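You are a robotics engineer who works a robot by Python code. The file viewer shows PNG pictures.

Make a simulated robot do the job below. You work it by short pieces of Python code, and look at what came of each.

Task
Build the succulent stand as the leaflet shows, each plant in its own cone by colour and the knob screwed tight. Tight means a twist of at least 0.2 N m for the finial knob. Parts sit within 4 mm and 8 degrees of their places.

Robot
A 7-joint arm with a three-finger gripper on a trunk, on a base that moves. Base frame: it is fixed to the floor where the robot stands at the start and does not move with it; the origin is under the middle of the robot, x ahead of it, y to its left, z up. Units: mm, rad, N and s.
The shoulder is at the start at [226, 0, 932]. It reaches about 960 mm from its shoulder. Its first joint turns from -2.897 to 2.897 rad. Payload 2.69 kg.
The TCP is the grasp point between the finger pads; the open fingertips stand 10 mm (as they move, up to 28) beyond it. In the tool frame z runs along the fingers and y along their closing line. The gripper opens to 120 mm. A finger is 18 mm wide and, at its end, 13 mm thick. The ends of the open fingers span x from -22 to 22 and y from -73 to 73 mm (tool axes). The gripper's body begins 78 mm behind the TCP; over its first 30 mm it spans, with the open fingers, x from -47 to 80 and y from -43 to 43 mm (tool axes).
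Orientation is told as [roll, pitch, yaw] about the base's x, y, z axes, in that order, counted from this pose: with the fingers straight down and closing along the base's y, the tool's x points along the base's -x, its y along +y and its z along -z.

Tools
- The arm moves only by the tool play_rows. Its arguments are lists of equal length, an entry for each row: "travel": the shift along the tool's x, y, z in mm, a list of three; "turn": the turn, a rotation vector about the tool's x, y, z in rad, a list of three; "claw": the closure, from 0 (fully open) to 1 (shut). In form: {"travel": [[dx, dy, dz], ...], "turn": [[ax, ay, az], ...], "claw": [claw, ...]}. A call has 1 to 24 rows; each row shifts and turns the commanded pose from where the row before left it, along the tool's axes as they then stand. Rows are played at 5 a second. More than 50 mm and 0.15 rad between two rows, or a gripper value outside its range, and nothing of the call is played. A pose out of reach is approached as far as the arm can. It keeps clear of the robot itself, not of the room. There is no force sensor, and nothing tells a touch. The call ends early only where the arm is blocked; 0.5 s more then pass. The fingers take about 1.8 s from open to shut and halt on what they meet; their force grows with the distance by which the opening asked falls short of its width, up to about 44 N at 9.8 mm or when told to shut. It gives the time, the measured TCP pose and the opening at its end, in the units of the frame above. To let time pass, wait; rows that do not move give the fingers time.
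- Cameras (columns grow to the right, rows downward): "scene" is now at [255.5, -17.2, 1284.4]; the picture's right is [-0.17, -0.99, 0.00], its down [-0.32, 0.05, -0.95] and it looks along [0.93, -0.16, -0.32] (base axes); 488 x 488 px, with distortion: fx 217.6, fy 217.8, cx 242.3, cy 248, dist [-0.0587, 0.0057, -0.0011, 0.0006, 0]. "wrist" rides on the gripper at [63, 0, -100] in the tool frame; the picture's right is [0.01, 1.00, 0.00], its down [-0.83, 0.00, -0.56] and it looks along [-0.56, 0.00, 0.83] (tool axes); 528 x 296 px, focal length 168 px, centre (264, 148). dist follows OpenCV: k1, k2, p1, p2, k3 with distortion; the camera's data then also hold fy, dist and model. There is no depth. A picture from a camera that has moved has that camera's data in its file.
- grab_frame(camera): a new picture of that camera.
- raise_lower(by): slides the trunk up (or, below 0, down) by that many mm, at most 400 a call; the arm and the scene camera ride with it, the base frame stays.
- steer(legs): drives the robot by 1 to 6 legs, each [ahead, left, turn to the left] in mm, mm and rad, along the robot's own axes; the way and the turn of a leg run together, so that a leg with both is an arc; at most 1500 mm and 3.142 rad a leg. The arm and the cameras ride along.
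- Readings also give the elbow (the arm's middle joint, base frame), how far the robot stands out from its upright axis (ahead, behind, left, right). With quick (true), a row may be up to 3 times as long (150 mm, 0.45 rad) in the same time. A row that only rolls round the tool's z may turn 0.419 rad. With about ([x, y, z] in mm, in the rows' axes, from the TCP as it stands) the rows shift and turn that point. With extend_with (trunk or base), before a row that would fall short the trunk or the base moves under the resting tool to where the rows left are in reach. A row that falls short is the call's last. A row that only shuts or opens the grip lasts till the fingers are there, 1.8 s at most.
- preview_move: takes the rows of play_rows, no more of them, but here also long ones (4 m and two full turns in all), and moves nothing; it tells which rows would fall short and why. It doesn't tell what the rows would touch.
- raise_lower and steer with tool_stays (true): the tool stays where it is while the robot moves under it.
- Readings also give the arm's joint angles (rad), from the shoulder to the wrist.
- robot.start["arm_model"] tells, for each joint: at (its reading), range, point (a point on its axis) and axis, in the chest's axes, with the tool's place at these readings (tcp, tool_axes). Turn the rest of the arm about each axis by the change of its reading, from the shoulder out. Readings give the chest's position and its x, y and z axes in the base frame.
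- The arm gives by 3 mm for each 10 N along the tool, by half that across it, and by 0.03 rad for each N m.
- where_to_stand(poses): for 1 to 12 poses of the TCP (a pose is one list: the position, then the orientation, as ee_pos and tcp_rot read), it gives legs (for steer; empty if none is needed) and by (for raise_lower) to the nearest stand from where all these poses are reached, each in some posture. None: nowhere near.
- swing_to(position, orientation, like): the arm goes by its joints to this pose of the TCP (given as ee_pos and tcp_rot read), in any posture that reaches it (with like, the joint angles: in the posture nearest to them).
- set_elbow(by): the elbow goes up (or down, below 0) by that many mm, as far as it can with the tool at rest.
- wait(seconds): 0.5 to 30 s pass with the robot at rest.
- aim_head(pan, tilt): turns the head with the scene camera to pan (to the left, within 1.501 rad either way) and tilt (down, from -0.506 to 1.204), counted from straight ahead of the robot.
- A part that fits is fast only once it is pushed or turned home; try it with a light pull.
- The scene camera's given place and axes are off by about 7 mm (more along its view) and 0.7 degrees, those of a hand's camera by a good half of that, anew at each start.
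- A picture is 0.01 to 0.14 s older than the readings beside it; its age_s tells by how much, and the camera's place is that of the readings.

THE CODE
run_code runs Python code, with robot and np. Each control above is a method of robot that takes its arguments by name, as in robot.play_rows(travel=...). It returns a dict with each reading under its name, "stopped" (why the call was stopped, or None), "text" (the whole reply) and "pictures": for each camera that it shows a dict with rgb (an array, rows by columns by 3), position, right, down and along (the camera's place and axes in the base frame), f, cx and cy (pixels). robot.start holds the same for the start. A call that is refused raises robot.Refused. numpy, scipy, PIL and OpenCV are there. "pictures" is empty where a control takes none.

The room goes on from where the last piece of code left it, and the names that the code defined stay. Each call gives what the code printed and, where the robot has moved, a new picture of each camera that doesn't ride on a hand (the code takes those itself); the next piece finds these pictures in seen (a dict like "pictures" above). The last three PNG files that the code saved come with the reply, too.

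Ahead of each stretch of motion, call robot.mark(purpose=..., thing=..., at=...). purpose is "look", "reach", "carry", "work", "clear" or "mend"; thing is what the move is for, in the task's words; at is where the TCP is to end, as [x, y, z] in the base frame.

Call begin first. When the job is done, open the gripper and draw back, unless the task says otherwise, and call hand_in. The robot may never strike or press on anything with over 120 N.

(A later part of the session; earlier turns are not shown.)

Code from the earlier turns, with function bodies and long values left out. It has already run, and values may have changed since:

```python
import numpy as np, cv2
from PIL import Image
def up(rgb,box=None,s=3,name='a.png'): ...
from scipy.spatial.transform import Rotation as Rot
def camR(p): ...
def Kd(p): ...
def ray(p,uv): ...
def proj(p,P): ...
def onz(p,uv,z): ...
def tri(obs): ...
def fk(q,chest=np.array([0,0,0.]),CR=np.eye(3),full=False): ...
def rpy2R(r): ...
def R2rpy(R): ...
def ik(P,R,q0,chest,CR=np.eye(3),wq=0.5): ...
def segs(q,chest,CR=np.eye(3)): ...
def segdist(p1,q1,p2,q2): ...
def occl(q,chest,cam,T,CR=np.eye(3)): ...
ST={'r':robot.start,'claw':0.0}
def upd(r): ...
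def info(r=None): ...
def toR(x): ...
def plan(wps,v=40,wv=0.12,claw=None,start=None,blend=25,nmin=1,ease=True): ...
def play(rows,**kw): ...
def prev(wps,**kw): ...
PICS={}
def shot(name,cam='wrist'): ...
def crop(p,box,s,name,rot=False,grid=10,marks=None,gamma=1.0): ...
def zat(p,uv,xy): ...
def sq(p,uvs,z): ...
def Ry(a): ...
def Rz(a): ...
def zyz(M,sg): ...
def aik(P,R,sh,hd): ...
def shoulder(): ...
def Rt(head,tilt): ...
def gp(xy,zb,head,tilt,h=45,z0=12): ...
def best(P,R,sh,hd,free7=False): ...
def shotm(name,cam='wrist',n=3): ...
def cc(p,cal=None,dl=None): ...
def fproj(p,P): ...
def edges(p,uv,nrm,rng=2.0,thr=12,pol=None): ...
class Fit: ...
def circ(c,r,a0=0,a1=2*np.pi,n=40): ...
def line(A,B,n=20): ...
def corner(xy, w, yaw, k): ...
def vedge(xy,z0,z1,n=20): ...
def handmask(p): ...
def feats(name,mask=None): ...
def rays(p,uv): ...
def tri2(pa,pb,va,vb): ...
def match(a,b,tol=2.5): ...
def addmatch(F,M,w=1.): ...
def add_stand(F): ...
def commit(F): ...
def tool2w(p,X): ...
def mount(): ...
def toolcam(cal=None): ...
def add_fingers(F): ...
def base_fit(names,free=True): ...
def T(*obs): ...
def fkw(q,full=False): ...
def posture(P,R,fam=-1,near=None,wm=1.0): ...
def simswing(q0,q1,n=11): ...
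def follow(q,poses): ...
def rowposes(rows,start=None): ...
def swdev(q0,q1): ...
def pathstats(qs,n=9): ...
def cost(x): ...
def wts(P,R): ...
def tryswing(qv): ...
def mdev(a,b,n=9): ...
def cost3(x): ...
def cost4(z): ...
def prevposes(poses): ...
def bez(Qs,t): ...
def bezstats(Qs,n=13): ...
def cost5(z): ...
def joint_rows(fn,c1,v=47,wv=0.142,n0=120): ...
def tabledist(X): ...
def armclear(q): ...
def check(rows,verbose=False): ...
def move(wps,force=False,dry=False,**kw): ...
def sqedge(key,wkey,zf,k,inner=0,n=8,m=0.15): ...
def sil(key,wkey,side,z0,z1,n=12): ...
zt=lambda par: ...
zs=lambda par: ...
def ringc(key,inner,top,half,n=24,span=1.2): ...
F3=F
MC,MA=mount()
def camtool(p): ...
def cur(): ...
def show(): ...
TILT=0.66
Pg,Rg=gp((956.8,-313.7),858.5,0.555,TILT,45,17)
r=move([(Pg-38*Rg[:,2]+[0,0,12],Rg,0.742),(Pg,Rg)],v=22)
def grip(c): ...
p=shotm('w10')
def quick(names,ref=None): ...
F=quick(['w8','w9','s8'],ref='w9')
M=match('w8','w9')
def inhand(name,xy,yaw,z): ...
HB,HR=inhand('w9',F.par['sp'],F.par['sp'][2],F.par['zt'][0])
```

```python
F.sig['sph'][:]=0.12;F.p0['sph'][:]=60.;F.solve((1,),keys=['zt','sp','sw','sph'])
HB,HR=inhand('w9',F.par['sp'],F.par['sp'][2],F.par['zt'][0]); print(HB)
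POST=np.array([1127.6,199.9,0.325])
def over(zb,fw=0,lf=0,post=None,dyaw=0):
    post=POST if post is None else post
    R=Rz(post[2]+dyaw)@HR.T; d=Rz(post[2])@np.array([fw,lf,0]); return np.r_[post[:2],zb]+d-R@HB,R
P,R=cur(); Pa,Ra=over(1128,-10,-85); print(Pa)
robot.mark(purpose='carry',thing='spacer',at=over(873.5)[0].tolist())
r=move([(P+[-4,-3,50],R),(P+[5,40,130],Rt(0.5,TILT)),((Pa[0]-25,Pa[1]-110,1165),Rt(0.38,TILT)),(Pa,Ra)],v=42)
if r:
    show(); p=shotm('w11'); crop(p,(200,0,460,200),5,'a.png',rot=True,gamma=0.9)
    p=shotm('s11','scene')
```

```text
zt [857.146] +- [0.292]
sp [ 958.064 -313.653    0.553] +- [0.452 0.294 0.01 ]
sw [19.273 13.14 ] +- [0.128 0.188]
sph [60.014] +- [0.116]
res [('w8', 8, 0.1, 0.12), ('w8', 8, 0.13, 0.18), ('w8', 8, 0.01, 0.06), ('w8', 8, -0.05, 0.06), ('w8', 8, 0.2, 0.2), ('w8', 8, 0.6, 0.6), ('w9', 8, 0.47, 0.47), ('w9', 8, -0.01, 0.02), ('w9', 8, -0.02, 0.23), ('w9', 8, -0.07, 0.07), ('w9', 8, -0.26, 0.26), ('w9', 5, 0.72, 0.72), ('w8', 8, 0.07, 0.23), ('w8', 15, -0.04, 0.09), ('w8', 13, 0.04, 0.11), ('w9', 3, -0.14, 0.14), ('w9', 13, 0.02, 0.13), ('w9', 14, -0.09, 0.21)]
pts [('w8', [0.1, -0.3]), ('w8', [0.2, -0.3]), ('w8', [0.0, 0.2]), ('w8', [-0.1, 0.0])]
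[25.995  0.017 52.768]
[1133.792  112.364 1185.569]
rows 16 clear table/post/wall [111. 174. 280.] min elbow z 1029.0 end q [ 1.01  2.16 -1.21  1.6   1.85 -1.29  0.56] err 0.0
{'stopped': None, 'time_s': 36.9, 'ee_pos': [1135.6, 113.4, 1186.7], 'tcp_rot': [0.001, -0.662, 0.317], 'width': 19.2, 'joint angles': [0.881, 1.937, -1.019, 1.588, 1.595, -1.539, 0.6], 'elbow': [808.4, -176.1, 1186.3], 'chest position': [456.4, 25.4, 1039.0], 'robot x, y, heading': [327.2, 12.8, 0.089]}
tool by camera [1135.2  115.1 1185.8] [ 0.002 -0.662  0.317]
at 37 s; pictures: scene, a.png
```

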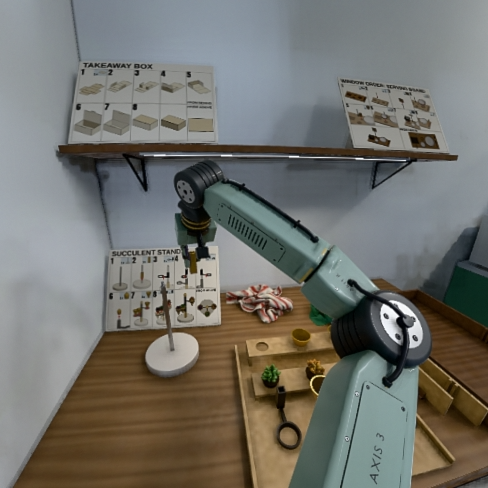

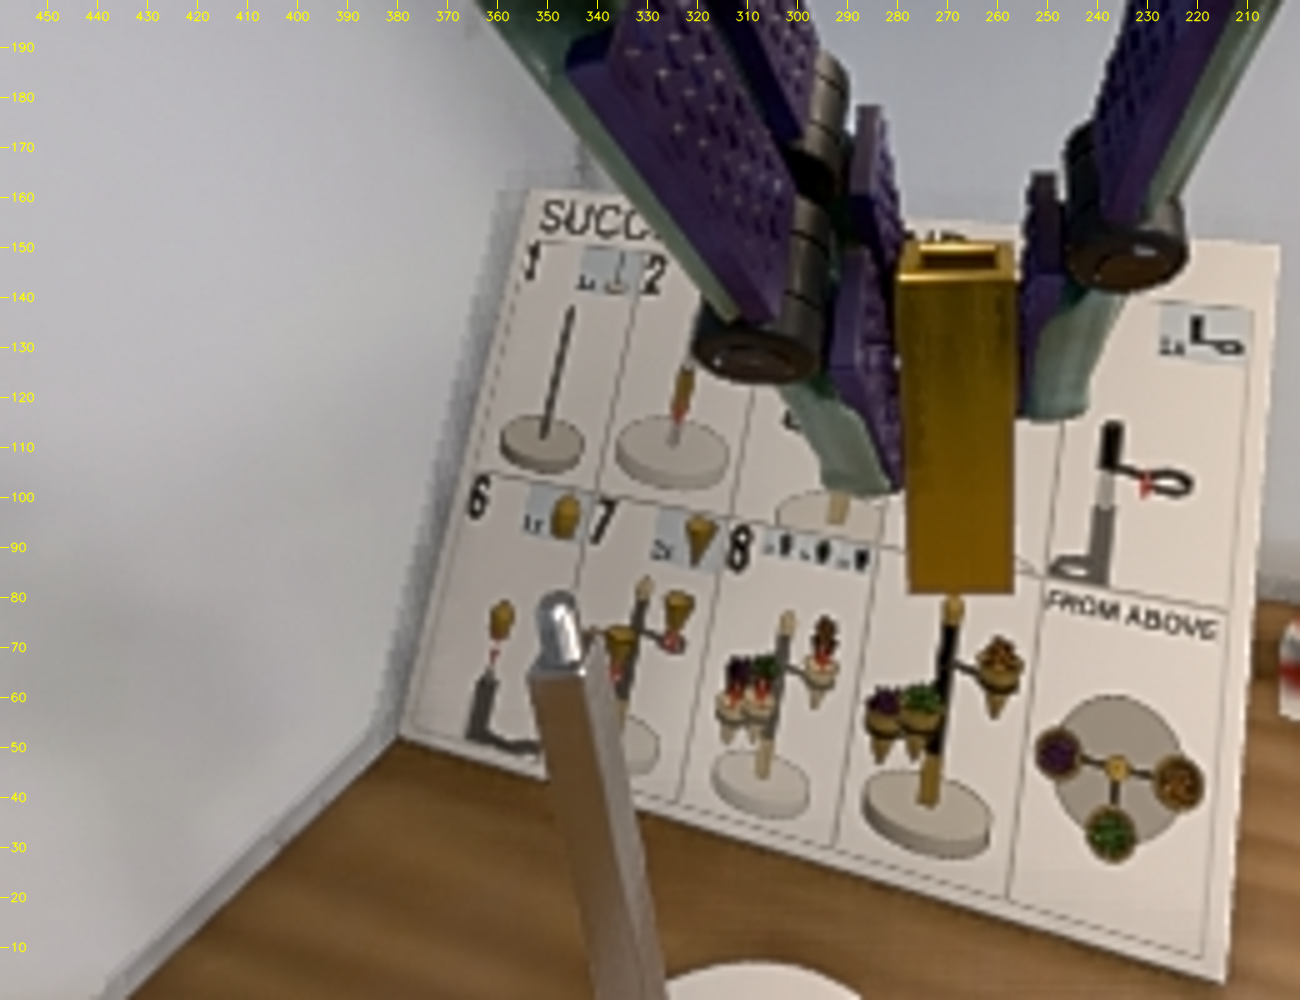

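```python
crop(PICS['w11'],(325,35,365,88),18,'b.png',rot=True,grid=5)
def post_fit(extra,ref):
    F=quick(['w3','w4']+extra,ref=ref)
    for n in('w3','w4'): F.sig['dl_'+n][:]=[.7,.7,.7,1.2,1.2,1.2]
    add_stand(F)
    for k in('post','pw','disc','ztop'): F.par[k]=F3.par[k].copy()
    F.cur=[c for c in F.cur if c['name'] in('w3','w4')]
    return F
pe=lambda k,z0,z1,n=20:(lambda par,p:vedge(corner(par['post'],par['pw'][0],par['post'][2],k),z0,z1,n))
F=post_fit(['w11'],'w11')
for k in(0,1,2): F.curve('w11',pe(k,1010,1090,25),rng=1.3,thr=8)
F.curve('w11',lambda par,p:circ([par['post'][0],par['post'][1],par['disc'][1]],par['disc'][0],-0.2,0.55,12))
F.solve((2,1,1)); F.draw('w11',(280,0,370,90),12,'a.png')
```

```text
dl_w3 [ 0.212  0.682  0.875 -0.634  0.517  1.477] +- [0.363 0.497 0.581 1.008 1.07  0.775]
dl_w4 [ 0.807  0.584 -0.411  0.113  0.337 -0.384] +- [0.588 0.483 0.552 0.998 1.127 0.841]
dl_w11 [-0. -0. -0.  0. -0. -0.] +- [0.001 0.001 0.001 0.001 0.001 0.001]
post [1127.596  200.541    0.344] +- [0.373 0.436 0.009]
pw [11.233] +- [0.081]
disc [ 79.382 874.888] +- [0.286 1.135]
ztop [1098.662 1112.65 ] +- [0.761 0.788]
res [('w3', 30, -0.04, 0.06), ('w3', 25, 0.01, 0.05), ('w4', 25, 0.11, 0.14), ('w4', 23, -0.01, 0.06), ('w3', 35, 0.08, 0.12), ('w3', 39, 0.01, 0.19), ('w4', 28, 0.02, 0.15), ('w4', 26, 0.03, 0.1), ('w4', 14, 0.01, 0.26), ('w4', 3, -0.24, 0.24), ('w11', 10, 0.06, 0.17), ('w11', 23, -0.01, 0.07), ('w11', 24, 0.07, 0.2), ('w11', 11, -0.08, 0.08)]
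pts [('w3', [0.4, -0.1]), ('w4', [-0.1, 0.0]), ('w4', [0.4, -0.1]), ('w3', [0.2, 0.1])]
at 37 s; pictures: b.png, a.png
```

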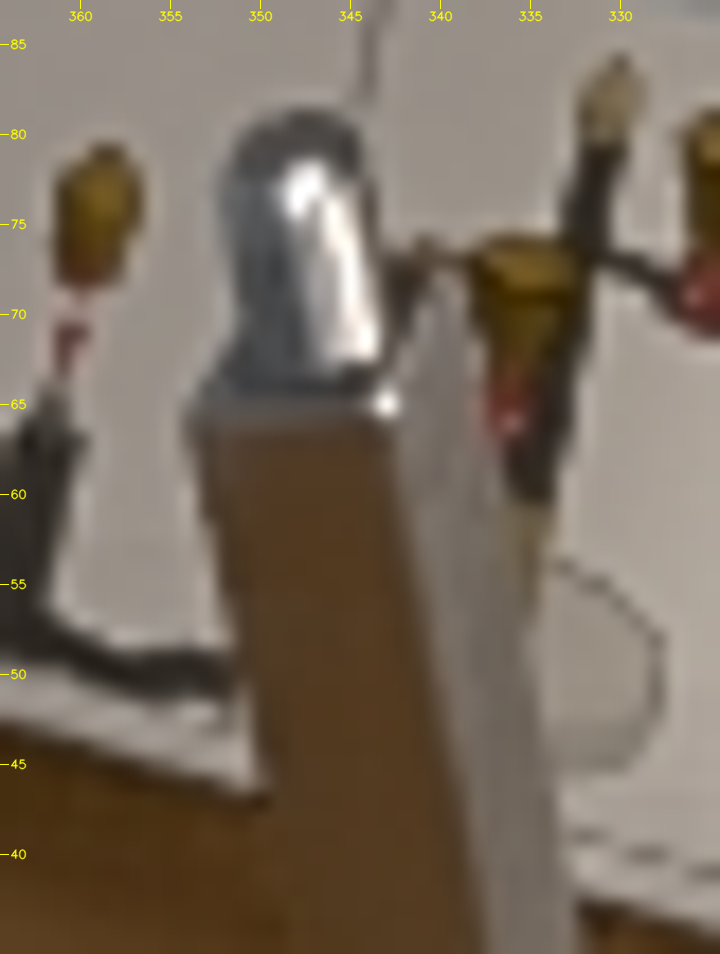

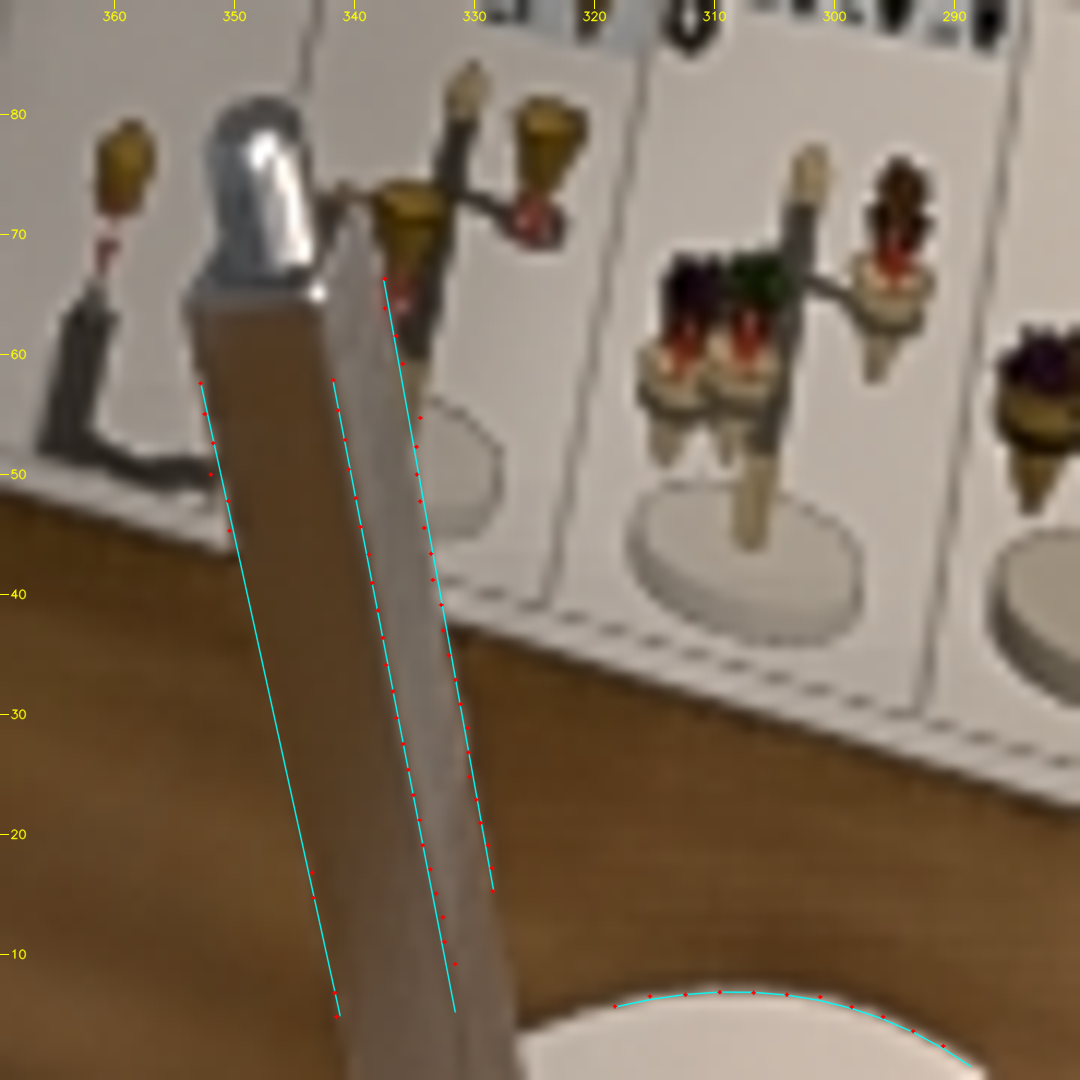

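```python
F4=F; POST=np.array([1127.6,200.5,0.338])
P,R=over(1119); r=move([(P,R)],v=25)
def held():
    P,R=cur(); B=P+R@HB; A=R@HR; d=Rz(-POST[2])@(B-np.r_[POST[:2],0]); e=Rot.from_matrix(Rz(-POST[2])@A).as_rotvec()
    print('sleeve bottom fw,left,z',d.round(2),'rot err',e.round(4)); return d,e
if r:
    held(); p=shotm('w12'); crop(p,(235,0,300,100),11,'a.png',rot=True,gamma=0.9,grid=5)
    p=shotm('s12','scene'); crop(p,(140,230,200,330),11,'b.png',grid=5)
```

```text
rows 5 clear table/post/wall [155. 146. 197.] min elbow z 1187.0 end q [ 0.75  1.98 -1.07  1.63  1.57 -1.53  0.75] err 0.0
{'stopped': None, 'time_s': 38.2, 'ee_pos': [1116.0, 192.9, 1176.1], 'tcp_rot': [-0.001, -0.661, 0.338], 'width': 19.2, 'joint angles': [0.724, 1.93, -1.028, 1.63, 1.524, -1.587, 0.747], 'elbow': [838.6, -134.5, 1182.4], 'chest position': [456.0, 25.1, 1037.5], 'robot x, y, heading': [327.2, 12.8, 0.089]}
sleeve bottom fw,left,z [  -1.62   -0.92 1118.83] rot err [0.002 0.003 0.005]
at 38 s; pictures: scene, a.png, b.png
```

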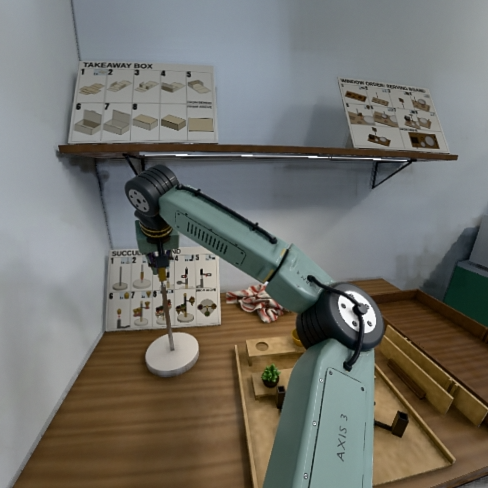

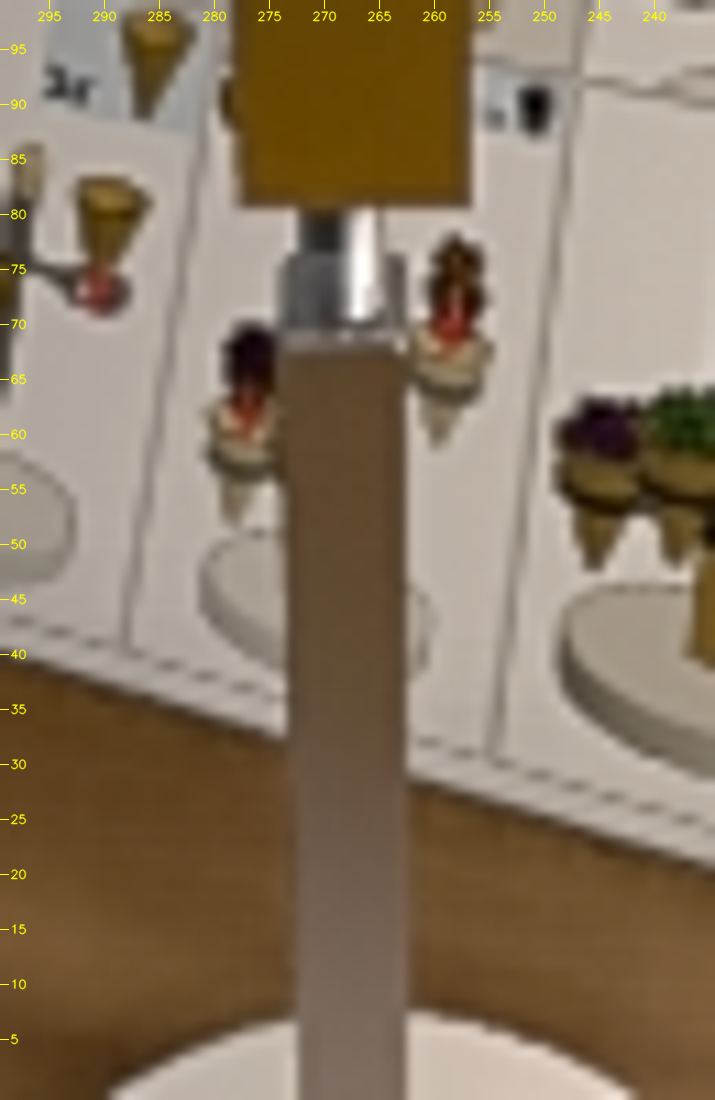

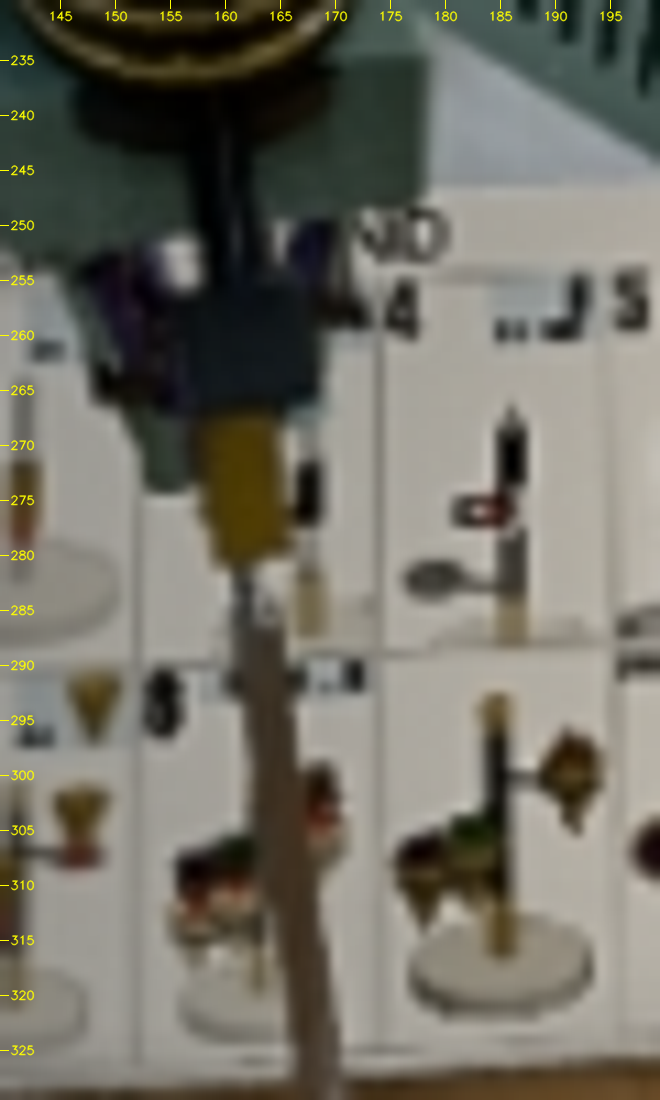

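```python
def add_near(F,n,ks,z0=1010,z1=1090):
    for k in ks: F.curve(n,pe(k,z0,z1,25),rng=1.3,thr=8)
F=post_fit(['w11','w12'],'w12')
for k in('post','pw','disc','ztop'): F.par[k]=F4.par[k].copy()
add_near(F,'w11',(0,1,2)); add_near(F,'w12',(0,1),985,1092)
F.curve('w11',lambda par,p:circ([par['post'][0],par['post'][1],par['disc'][1]],par['disc'][0],-0.2,0.55,12))
F.curve('w12',lambda par,p:circ([par['post'][0],par['post'][1],par['disc'][1]],par['disc'][0],-0.15,0.2,8))
F.curve('w12',lambda par,p:circ([par['post'][0],par['post'][1],par['disc'][1]],par['disc'][0],0.5,0.8,8))
M=match('w11','w12');print(len(M['e']),np.median(M['e']));addmatch(F,M,0.5)
F.solve((1.5,1,1)); F4=F; POST=F.par['post'].copy(); held()
# the held spacer in this picture against the picture at the pick
for n in('w10','w11','w12'):
    im=PICS[n]['rgb']; print(n,'bottom',im[77:85,262:272,0].mean(1).round(),'sides',im[86,253:260,0].round(),im[86,275:282,0].round())
```

```text
274 -0.15871730067366155
dl_w3 [ 0.607  0.675  0.877 -0.704  0.788  1.464] +- [0.333 0.488 0.58  1.007 1.065 0.775]
dl_w4 [ 1.663  0.621 -0.217  0.136  1.032 -0.19 ] +- [0.458 0.475 0.548 0.984 1.096 0.836]
dl_w11 [ 0.044  0.228  0.059 -0.588  0.268  0.028] +- [0.272 0.27  0.3   0.534 0.629 0.573]
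dl_w12 [-0. -0. -0.  0. -0.  0.] +- [0.001 0.001 0.001 0.001 0.001 0.001]
post [1128.404  201.457    0.341] +- [0.467 0.206 0.009]
pw [11.3] +- [0.075]
disc [ 79.699 873.746] +- [0.299 1.181]
ztop [1098.406 1112.461] +- [0.758 0.787]
res [('w3', 30, -0.04, 0.06), ('w3', 25, 0.01, 0.05), ('w4', 25, 0.11, 0.13), ('w4', 23, -0.0, 0.05), ('w3', 34, 0.06, 0.15), ('w3', 39, 0.03, 0.19), ('w4', 27, -0.05, 0.12), ('w4', 26, 0.05, 0.1), ('w4', 13, -0.01, 0.13), ('w4', 4, -0.12, 0.52), ('w11', 11, 0.16, 0.22), ('w11', 23, -0.04, 0.08), ('w11', 24, 0.06, 0.22), ('w12', 17, 0.11, 0.21), ('w12', 20, 0.01, 0.04), ('w11', 11, -0.03, 0.11), ('w12', 7, -0.07, 0.07), ('w12', 8, -0.05, 0.05)]
pts [('w3', [0.4, -0.1]), ('w4', [0.0, 0.1]), ('w4', [0.4, -0.0]), ('w3', [0.2, 0.1])]
sleeve bottom fw,left,z [  -2.7    -1.55 1118.83] rot err [0.002 0.003 0.002]
w10 bottom [91. 86. 89. 82. 79. 84. 89. 91.] sides [85. 84. 85. 91. 96. 95. 96.] [93. 93. 93. 82. 72. 68. 68.]
w11 bottom [158. 164. 173. 180. 103.  98. 104. 104.] sides [165. 167. 186. 202. 106.  96. 104.] [102. 101.  91. 122. 208. 194. 190.]
w12 bottom [143. 139. 139. 136.  94.  92.  97.  97.] sides [185. 184. 188. 203.  99.  87.  97.] [ 95.  92.  86. 115. 192. 181. 135.]
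at 38 s; pictures: none, as the robot has not moved
```

```python
POST=np.array([1128.2,201.3,0.341])
r=move([over(1114),over(1102)],v=9)
held(); p=shotm('w13'); crop(p,(235,20,300,110),12,'a.png',rot=True,gamma=0.9,grid=5)
def centre(p,v0,v1,u0=258,u1=278):
    """post edges by colour gradient, rows v0..v1"""
    o=[]
    for v in range(v0,v1,2):
        uv=np.array([[262.,v],[273.,v]]);off,st=edges(p,uv,np.array([[1.,0],[1.,0]]),2.5,10)
        if (st>0).all(): o.append([v,262+off[0],273+off[1]])
    return np.array(o)
o=centre(p,40,80); print(np.c_[o,o[:,1:].mean(1),o[:,2]-o[:,1]].round(2))
```

```text
rows 3 clear table/post/wall [131. 129. 197.] min elbow z 1173.0 end q [ 0.73  1.91 -1.05  1.67  1.5  -1.57  0.77] err 0.0
{'stopped': None, 'time_s': 39.1, 'ee_pos': [1117.6, 196.2, 1159.6], 'tcp_rot': [-0.005, -0.67, 0.341], 'width': 19.2, 'joint angles': [0.737, 1.915, -1.054, 1.672, 1.506, -1.553, 0.768], 'elbow': [840.8, -138.9, 1177.0], 'chest position': [455.9, 25.1, 1037.6], 'robot x, y, heading': [327.2, 12.8, 0.089]}
sleeve bottom fw,left,z [  -0.95   -1.42 1102.35] rot err [-0.004 -0.005  0.003]
[[ 40.   261.41 272.55 266.98  11.14]
 [ 42.   261.18 272.6  266.89  11.43]
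 [ 44.   261.24 272.61 266.92  11.37]
 [ 46.   261.49 272.76 267.12  11.27]
 [ 48.   260.76 272.82 266.79  12.06]
 [ 50.   261.27 273.18 267.22  11.91]
 [ 52.   261.27 273.23 267.25  11.96]
 [ 54.   261.27 273.43 267.35  12.15]
 [ 56.   261.26 273.46 267.36  12.2 ]
 [ 58.   261.26 273.65 267.45  12.39]
 [ 60.   261.23 273.64 267.44  12.41]
 [ 64.   261.5  273.45 267.47  11.95]
 [ 66.   260.68 273.47 267.07  12.79]
 [ 70.   260.58 273.81 267.2   13.22]
 [ 72.   260.72 273.55 267.14  12.83]
 [ 76.   261.51 273.47 267.49  11.95]]
at 39 s; pictures: scene, a.png
```

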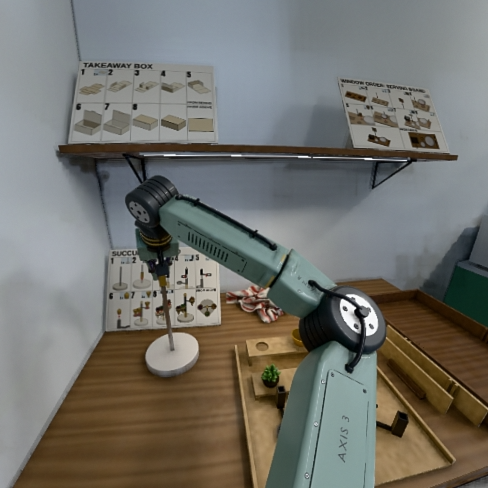

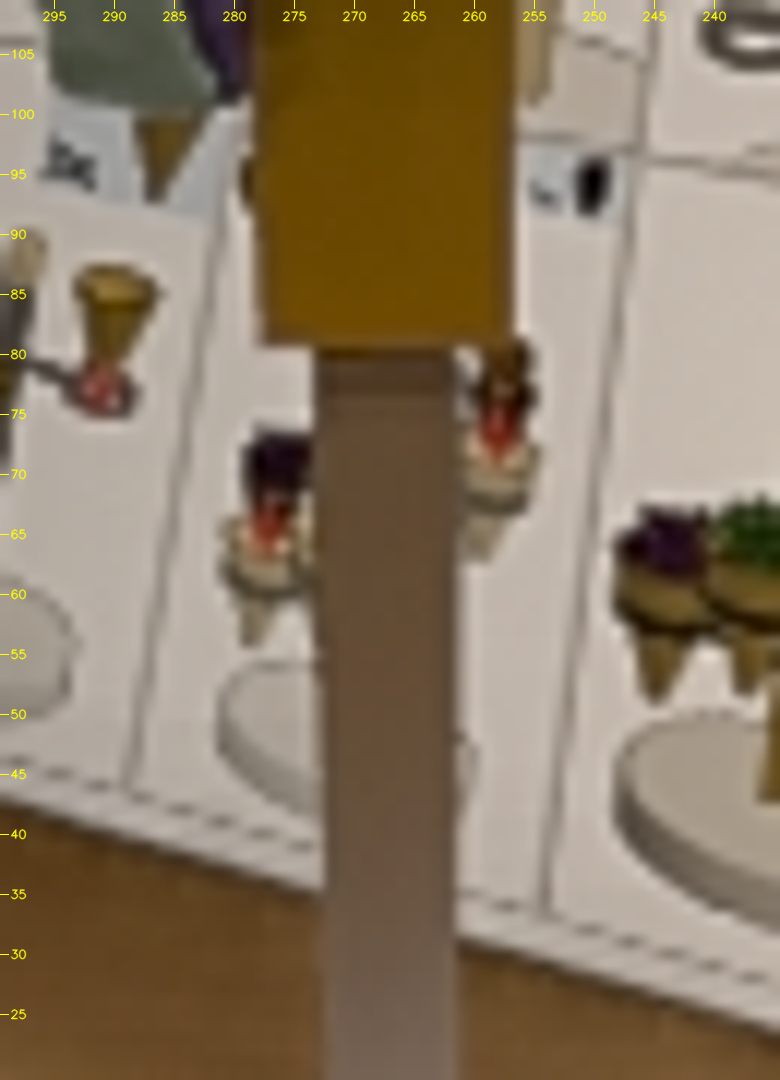

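```python
def rel(fw,lf,dz,n=2,yaw=None,dyaw=0,claw=None):
    """shift in the post's horizontal axes, from the commanded pose"""
    P,R=cur(); d=R.T@(Rz(POST[2] if yaw is None else yaw)@np.array([fw,lf,dz],float))/n
    r=play(dict(travel=[d.tolist()]*n,turn=[(R.T@np.array([0,0,dyaw/n])).tolist()]*n,claw=[ST['claw'] if claw is None else claw]*n)); info(); return r
rel(0.3,0.2,-9,3)
held(); p=shotm('w14'); a=crop(p,(235,20,300,170),7,None,rot=True,gamma=0.9,grid=10); b=crop(PICS['w13'],(235,20,300,170),7,None,rot=True,gamma=0.9,grid=10); Image.fromarray(np.hstack([b,a])).save('a.png')
```

```text
{'stopped': None, 'time_s': 40.1, 'ee_pos': [1119.3, 196.6, 1149.1], 'tcp_rot': [-0.004, -0.672, 0.341], 'width': 19.2, 'joint angles': [0.742, 1.897, -1.061, 1.695, 1.492, -1.543, 0.78], 'elbow': [839.2, -144.9, 1168.6], 'chest position': [456.4, 25.2, 1037.5], 'robot x, y, heading': [327.2, 12.8, 0.089]}
sleeve bottom fw,left,z [   0.68   -1.45 1091.27] rot err [-0.002 -0.007  0.003]
at 40 s; pictures: scene, a.png
```

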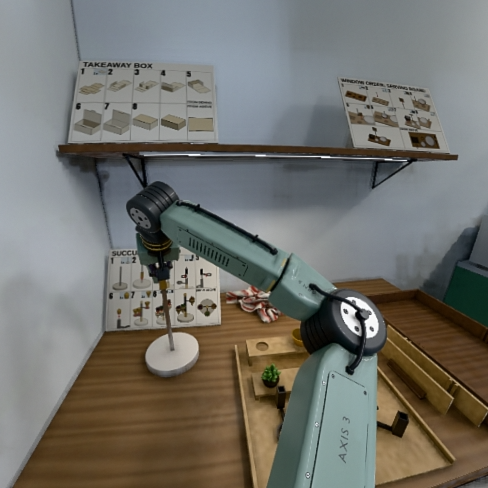

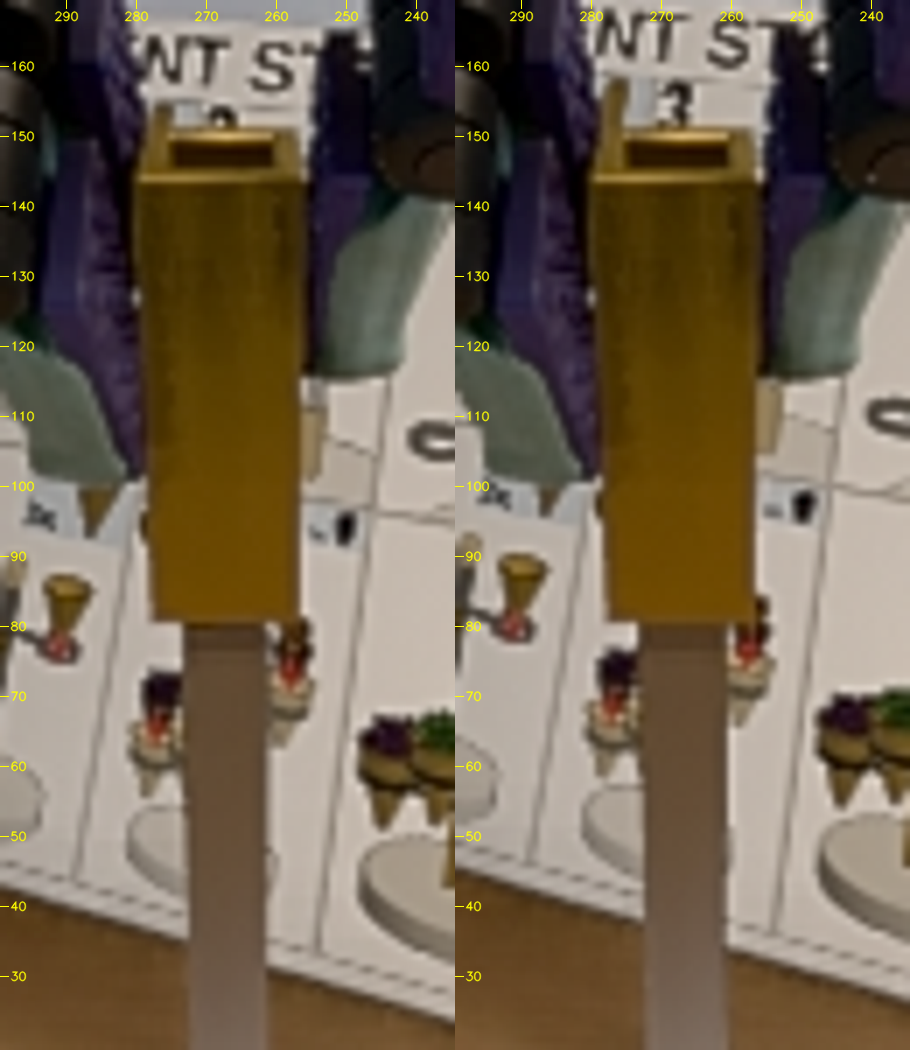

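```python
def slide(dz,step=12,fw=0,lf=0,rot=None):
    """straight down (or up) by dz, turning about the held part's middle"""
    P,R=cur(); n=max(2,int(np.ceil(abs(dz)/step))); R1=R if rot is None else Rz(POST[2])@Rot.from_rotvec(rot).as_matrix()@Rz(-POST[2])@R
    c=HB+HR@np.array([0,0,25.]); P1=P+R@c-R1@c+Rz(POST[2])@np.array([fw,lf,dz],float)
    return move([(P1,R1)],v=step,force=ST.get('force',False))
r=slide(-105,12,-0.3,-0.3,(0.002,0.005,-0.002))
held(); p=shotm('w15'); crop(p,(205,0,330,225),5,'a.png',rot=True,gamma=0.9)
p=shotm('s15','scene'); crop(p,(125,250,215,385),8,'b.png')
o=centre(PICS['w15'],40,80); print(np.c_[o,o[:,1:].mean(1),o[:,2]-o[:,1]][::2].round(2))
```

```text
rows 10 clear table/post/wall [ 90.  50. 195.] min elbow z 1116.0 end q [ 0.8   1.76 -1.2   1.89  1.35 -1.44  0.88] err 0.0
{'stopped': None, 'time_s': 42.4, 'ee_pos': [1119.5, 196.1, 1045.7], 'tcp_rot': [-0.001, -0.666, 0.333], 'width': 19.2, 'joint angles': [0.796, 1.759, -1.194, 1.881, 1.354, -1.442, 0.885], 'elbow': [845.1, -169.7, 1119.4], 'chest position': [456.2, 25.3, 1037.3], 'robot x, y, heading': [327.2, 12.8, 0.089]}
sleeve bottom fw,left,z [  1.08  -1.59 988.28] rot err [ 0.002 -0.003 -0.006]
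[[ 40.   260.79 272.52 266.66  11.73]
 [ 44.   260.81 272.67 266.74  11.86]
 [ 48.   260.83 273.23 267.03  12.39]
 [ 52.   261.17 273.41 267.29  12.24]
 [ 56.   261.19 273.43 267.31  12.24]
 [ 62.   260.56 273.24 266.9   12.68]
 [ 66.   260.57 273.26 266.92  12.69]
 [ 70.   260.62 273.48 267.05  12.87]
 [ 74.   261.25 273.57 267.41  12.33]]
at 42 s; pictures: scene, a.png, b.png
```

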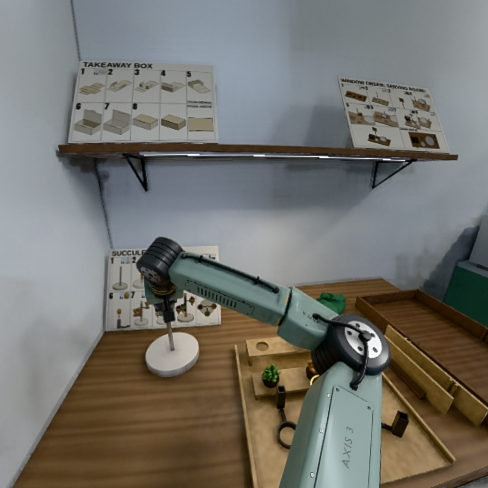

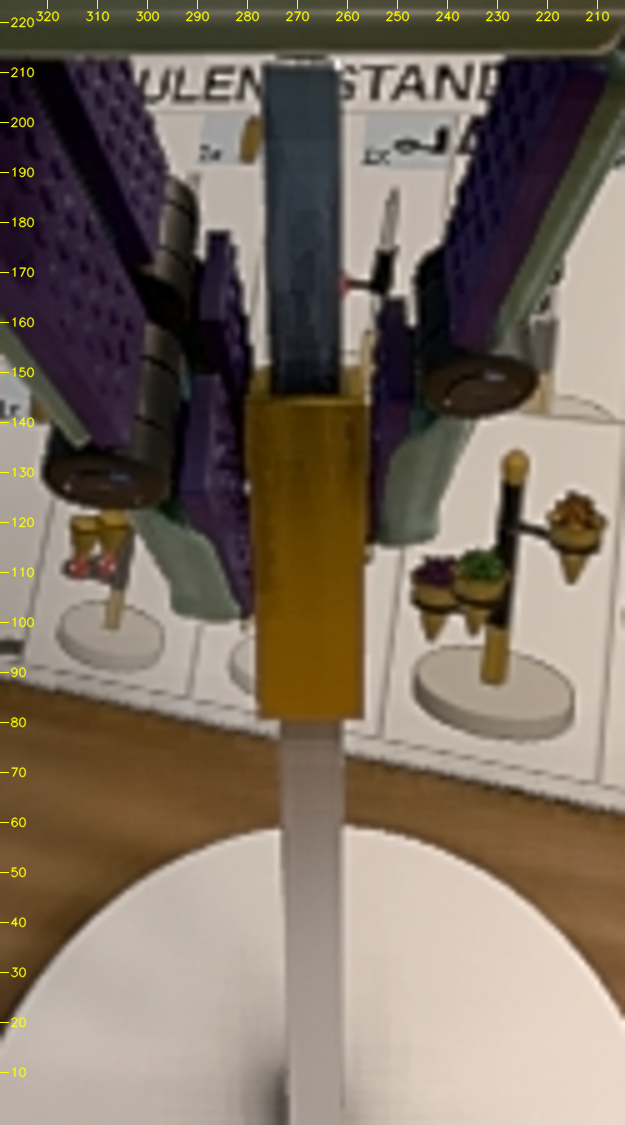

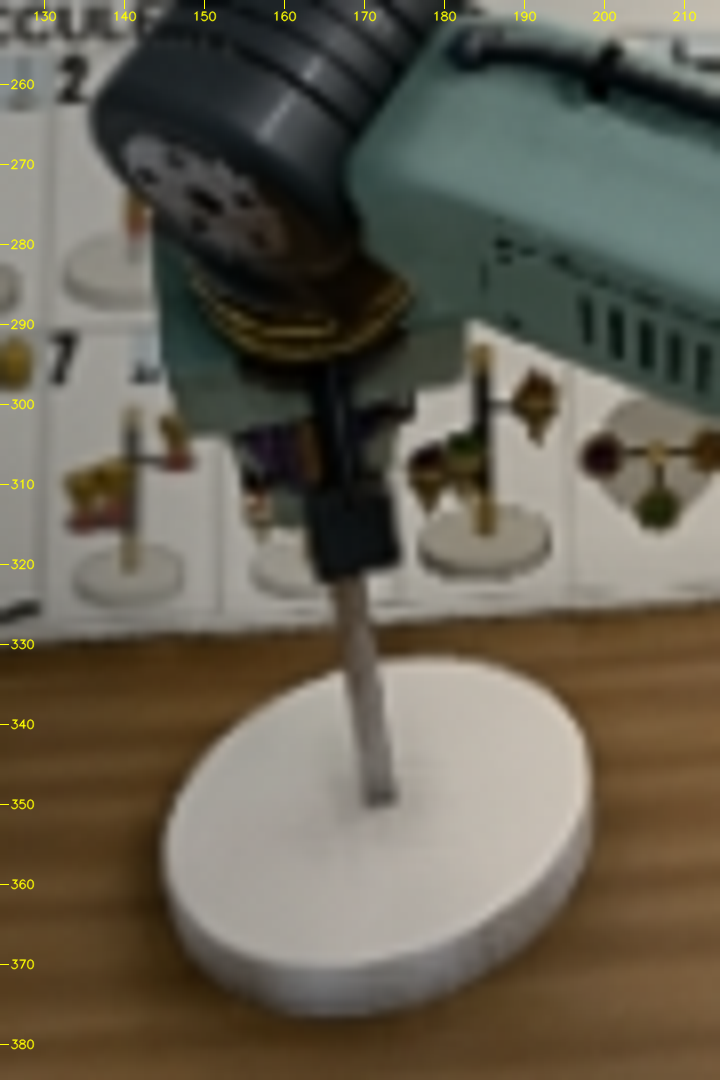

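```python
POST=np.array([1128.7,200.1,0.341])
r=slide(-115.5,12,-0.4,0.1,(0,0.001,0.003))
held(); p=shotm('w16'); crop(p,(205,0,330,225),5,'a.png',rot=True,gamma=0.9)
p=shotm('s16','scene'); crop(p,(125,250,215,385),8,'b.png')
for n in('w15','w16'):
    im=PICS[n]['rgb']; print(n,'bottom',im[75:86,262:272,2].mean(1).round(),'top',im[139:148,262:272,0].mean(1).round())
```

```text
rows 11 clear table/post/wall [ 43.  42. 197.] min elbow z 1058.0 end q [ 0.83  1.61 -1.39  2.    1.14 -1.33  0.97] err 0.0
{'stopped': None, 'time_s': 44.9, 'ee_pos': [1117.0, 196.5, 932.4], 'tcp_rot': [-0.001, -0.668, 0.333], 'width': 19.2, 'joint angles': [0.833, 1.609, -1.381, 2.007, 1.141, -1.333, 0.972], 'elbow': [846.3, -178.4, 1056.1], 'chest position': [455.1, 25.5, 1037.2], 'robot x, y, heading': [327.2, 12.8, 0.089]}
sleeve bottom fw,left,z [ -0.97   0.56 874.05] rot err [ 0.    -0.003 -0.004]
w15 bottom [70. 70. 54. 52. 48. 34. 22.  7.  2.  2.  1.] top [68. 68. 68. 65. 66. 97. 54. 13.  7.]
w16 bottom [129. 126. 115. 103.  96.  62.  28.  13.   9.   6.   6.] top [84. 83. 83. 80. 79. 94. 54. 20. 17.]
at 45 s; pictures: scene, a.png, b.png
```

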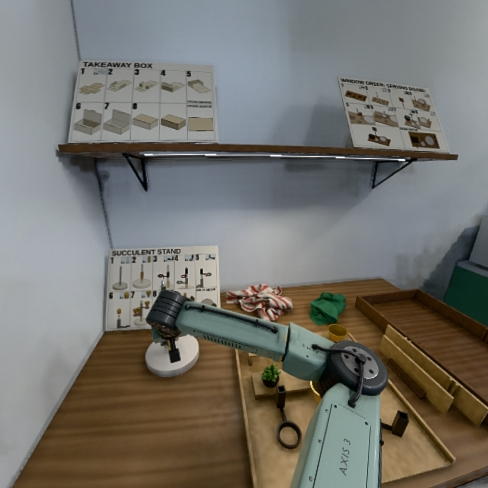

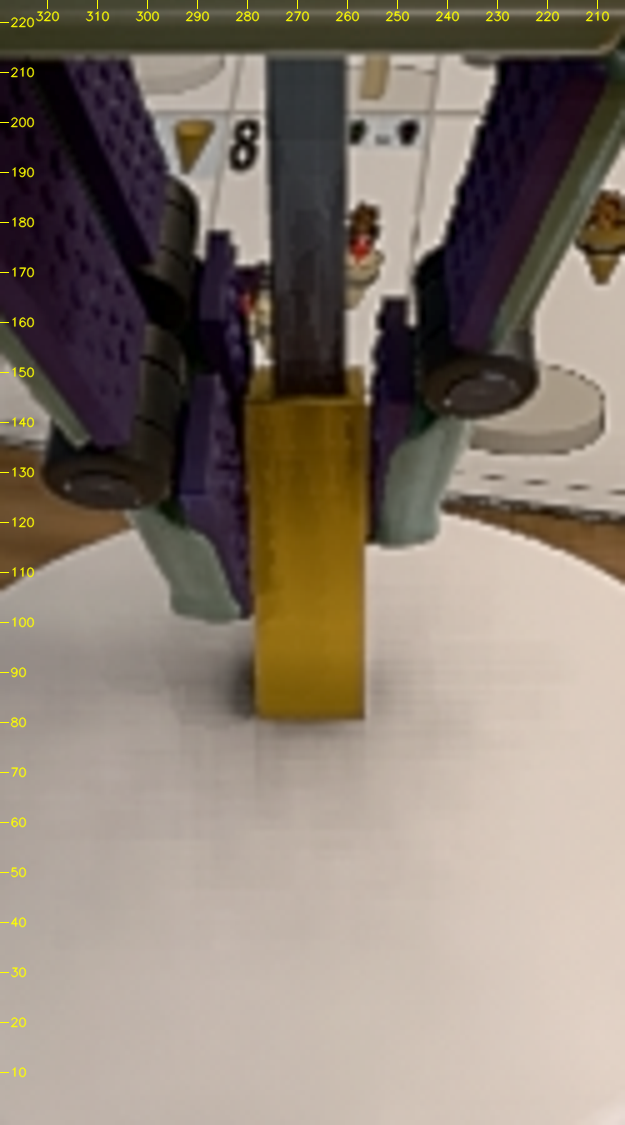

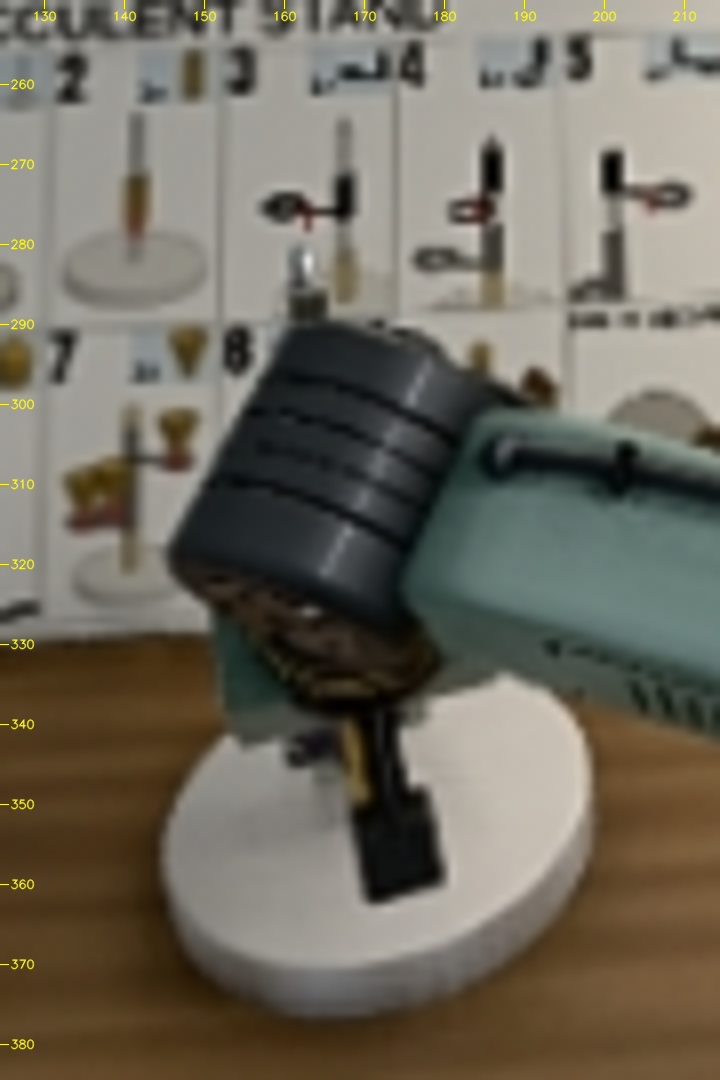

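```python
def shift(a,b,box):
    x0,y0,x1,y1=box
    A=cv2.cvtColor(PICS[a]['rgb'].astype(np.float32),cv2.COLOR_RGB2GRAY);B=cv2.cvtColor(PICS[b]['rgb'].astype(np.float32),cv2.COLOR_RGB2GRAY)
    Wp=np.array([[1,0,x0],[0,1,y0]],np.float32)
    try: c,Wp=cv2.findTransformECC(A[y0:y1,x0:x1].copy(),B,Wp,cv2.MOTION_TRANSLATION,(3,100,1e-6),None,3)
    except cv2.error: return None
    return (Wp[:,2]-[x0,y0]).round(2),round(c,3)
robot.mark(purpose='work',thing='spacer',at=(cur()[0]+[0,0,-2]).tolist())
rel(0,0,-2.5,2); held(); shotm('w17')
print('leaflet',shift('w16','w17',(150,130,205,200)),'disc edge',shift('w16','w17',(150,70,200,125)),'spacer top',shift('w16','w17',(252,135,284,156)))
```

```text
{'stopped': None, 'time_s': 45.5, 'ee_pos': [1117.0, 196.5, 932.4], 'tcp_rot': [-0.001, -0.668, 0.333], 'width': 19.2, 'joint angles': [0.834, 1.607, -1.381, 2.007, 1.141, -1.333, 0.97], 'elbow': [844.8, -181.9, 1057.9], 'chest position': [454.8, 25.5, 1037.3], 'robot x, y, heading': [327.2, 12.8, 0.089]}
sleeve bottom fw,left,z [ -0.95   0.6  874.11] rot err [ 0.001 -0.004 -0.004]
leaflet (array([-0.09, -0.02]), 0.998) disc edge (array([-0.16, -0.04]), 0.999) spacer top (array([ 0.01, -0.04]), 0.998)
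at 46 s; pictures: scene
```

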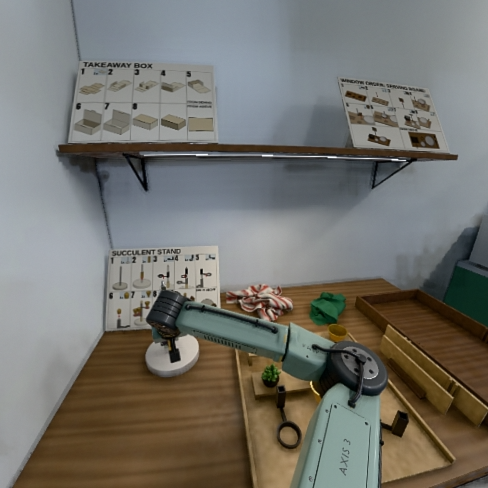

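```python
def add_arm(F,key,x,y,yaw):
    F.add(key,[x,y,yaw])
    if 'aw' not in F.par: F.add('aw',[19.3,13.1],0.25);F.add('ah',[55.],0.3);F.add('L',[75.],1.);F.add('ring',[22.1,18.7,8.8,4.1],0.3)
def aring(key,inner,top,half,n=10,span=1.2):
    def fn(par,p):
        c=par[key];c=c[:2]+par['L'][0]*np.array([np.cos(c[2]),np.sin(c[2])]);a=np.arctan2(*(c-p['position'][:2])[::-1])+(0 if half=='far' else np.pi)
        return circ([c[0],c[1],par['zt'][0]+(par['ring'][2] if top else 0)],par['ring'][inner]+(par['ring'][3] if top else 0),a-span,a+span,n)
    return fn
za=lambda par:par['zt'][0]+par['ah'][0]
def facing(key,wkey,zf,near,n=8):
    """horizontal edge of the face that looks most toward (near) or away from the camera"""
    def fn(par,p):
        c=par[key];a=np.arctan2(*(c[:2]-p['position'][:2])[::-1]); k=int(np.round((a-c[2])/(np.pi/2)))
        return sqedge(key,wkey,zf,(k+(0 if near else 2))%4,0,n)(par,p)
    return fn
def arm_curves(F,key,n,ring=True,w=1.,top=True,bottom=True,z1=50):
    if ring:
        for inner,tp,half in((0,1,'far'),(1,0,'far'),(1,1,'near')): F.curve(n,aring(key,inner,tp,half,10,1.2 if inner==0 else 0.7),rng=1.3,w=0.6*w,thr=18)
    for sd in(1,-1): F.curve(n,sil(key,'aw',sd,lambda par:par['zt'][0]+14,lambda par:par['zt'][0]+z1,12),rng=1.3,w=w)
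    if top: F.curve(n,facing(key,'aw',za,False),rng=1.3,w=w)
    if bottom: F.curve(n,facing(key,'aw',zt,True),rng=1.3,w=w)
F=quick(['s8','w2','s2','s3','w8']);F.add('zt',[858.],0.7)
add_arm(F,'A',813,-227.5,1.59);add_arm(F,'B',852,-339,1.03);add_arm(F,'C',944,-96,3.17)
for k,ns in(('A',('s8','w2')),('B',('s8','w2','s2')),('C',('s8','s3','w2'))):
    for n in ns: arm_curves(F,k,n,top=k!='C',z1=50 if k!='C' else 30)
F.solve((2.5,1.3,1),keys=['zt','A','B','C','aw','ah','L']); FA=F; F.draw('s8',(265,375,415,488),8,'a.png')
Pg,Rg=gp(F.par['A'],857.5,F.par['A'][2]-np.pi/2,0.6,41,17); print(Pg)
P,R=cur(); back=np.array([-np.cos(POST[2]),-np.sin(POST[2]),0])
WP=[(P+55*back+[0,0,25],R),((960,60,1010),Rt(0.2,0.58)),((850,-170,1005),Rt(0.05,0.52)),(Pg+[-15,-8,70],Rt(0.02,0.52)),(Pg,Rg)]
move(WP,dry=True)
```

```text
zt [857.514] +- [0.581]
A [ 813.217 -225.984    1.588] +- [0.428 0.442 0.005]
B [ 851.281 -336.846    1.004] +- [0.446 0.516 0.004]
C [942.588 -94.722   3.192] +- [0.533 0.35  0.005]
aw [18.362 13.1  ] +- [0.092 0.25 ]
ah [54.368] +- [0.22]
L [72.061] +- [0.24]
res [('s8', 8, -0.22, 0.22), ('s8', 10, -0.02, 0.1), ('s8', 10, 0.05, 0.07), ('s8', 12, 0.07, 0.07), ('s8', 12, -0.06, 0.06), ('s8', 8, 0.05, 0.06), ('w2', 9, -0.07, 0.13), ('w2', 10, -0.1, 0.16), ('w2', 10, -0.08, 0.13), ('w2', 12, -0.18, 0.18), ('w2', 12, 0.13, 0.13), ('w2', 8, 0.23, 0.23), ('w2', 4, 0.11, 0.11), ('s8', 10, -0.08, 0.08), ('s8', 10, -0.01, 0.06), ('s8', 10, -0.07, 0.09), ('s8', 12, 0.02, 0.05), ('s8', 12, -0.08, 0.08), ('s8', 8, 0.03, 0.07), ('s8', 8, 0.0, 0.02), ('w2', 9, 0.08, 0.1), ('w2', 10, -0.06, 0.06), ('w2', 10, -0.13, 0.13), ('w2', 12, -0.09, 0.09), ('w2', 12, 0.17, 0.17), ('w2', 8, 0.17, 0.38), ('w2', 8, 0.12, 0.12), ('s2', 10, -0.11, 0.18), ('s2', 10, -0.08, 0.08), ('s2', 10, 0.08,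 0.12), ('s2', 12, 0.03, 0.08), ('s2', 12, -0.07, 0.07), ('s2', 8, 0.12, 0.12), ('s2', 8, 0.01, 0.05), ('s8', 7, 0.1, 0.18), ('s8', 10, -0.02, 0.09), ('s8', 10, 0.21, 0.23), ('s8', 12, 0.04, 0.04), ('s8', 5, 0.0, 0.13), ('s3', 10, -0.15, 0.23), ('s3', 10, -0.13, 0.13), ('s3', 10, 0.17, 0.17), ('s3', 12, -0.06, 0.06), ('s3', 12, 0.15, 0.15), ('s3', 5, -0.09, 0.09), ('w2', 10, 0.13, 0.13), ('w2', 10, -0.17, 0.17), ('w2', 10, -0.17, 0.17), ('w2', 12, -0.07, 0.07), ('w2', 6, 0.4, 0.4)]
[ 803.619 -226.15   912.531]
   [ 0.86  1.62 -1.36  2.06  1.16 -1.35  0.99] 0.0 [ 836. -191. 1061.] [ 46.  61. 200.]
   [ 1.    1.64 -1.25  2.23  1.27 -1.44  1.04] 0.0 [ 802. -227. 1075.] [ 60. 126. 232.]
   [ 1.16  1.65 -1.12  2.34  1.42 -1.53  1.04] 0.0 [ 755. -263. 1082.] [101. 187. 281.]
   [ 1.33  1.63 -0.99  2.42  1.56 -1.6   1.  ] 0.0 [ 698. -295. 1076.] [148. 250. 335.]
   [ 1.54  1.53 -0.92  2.46  1.63 -1.65  0.86] 0.0 [ 627. -319. 1044.] [147. 314. 400.]
   [ 1.73  1.43 -0.86  2.46  1.68 -1.71  0.68] 0.0 [ 558. -326. 1009.] [167. 381. 465.]
   [ 1.89  1.34 -0.83  2.41  1.71 -1.78  0.49] 0.0 [ 499. -318.  980.] [176. 449. 525.]
   [ 2.07  1.22 -0.82  2.39  1.71 -1.84  0.29] 0.0 [ 442. -294.  937.] [176. 521. 572.]
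   [ 2.18  1.03 -0.95  2.47  1.54 -1.8   0.16] 0.0 [ 421. -256.  869.] [175. 536. 580.]
   [ 2.21  0.97 -1.    2.49  1.48 -1.78  0.12] 0.0 [ 419. -242.  848.] [162. 533. 567.]
rows 18 clear table/post/wall [ 46.  61. 200.] min elbow z 848.0 end q [ 2.21  0.97 -1.    2.49  1.48 -1.78  0.12] err 0.0
every row is in reach
at 46 s; pictures: scene, a.png
```

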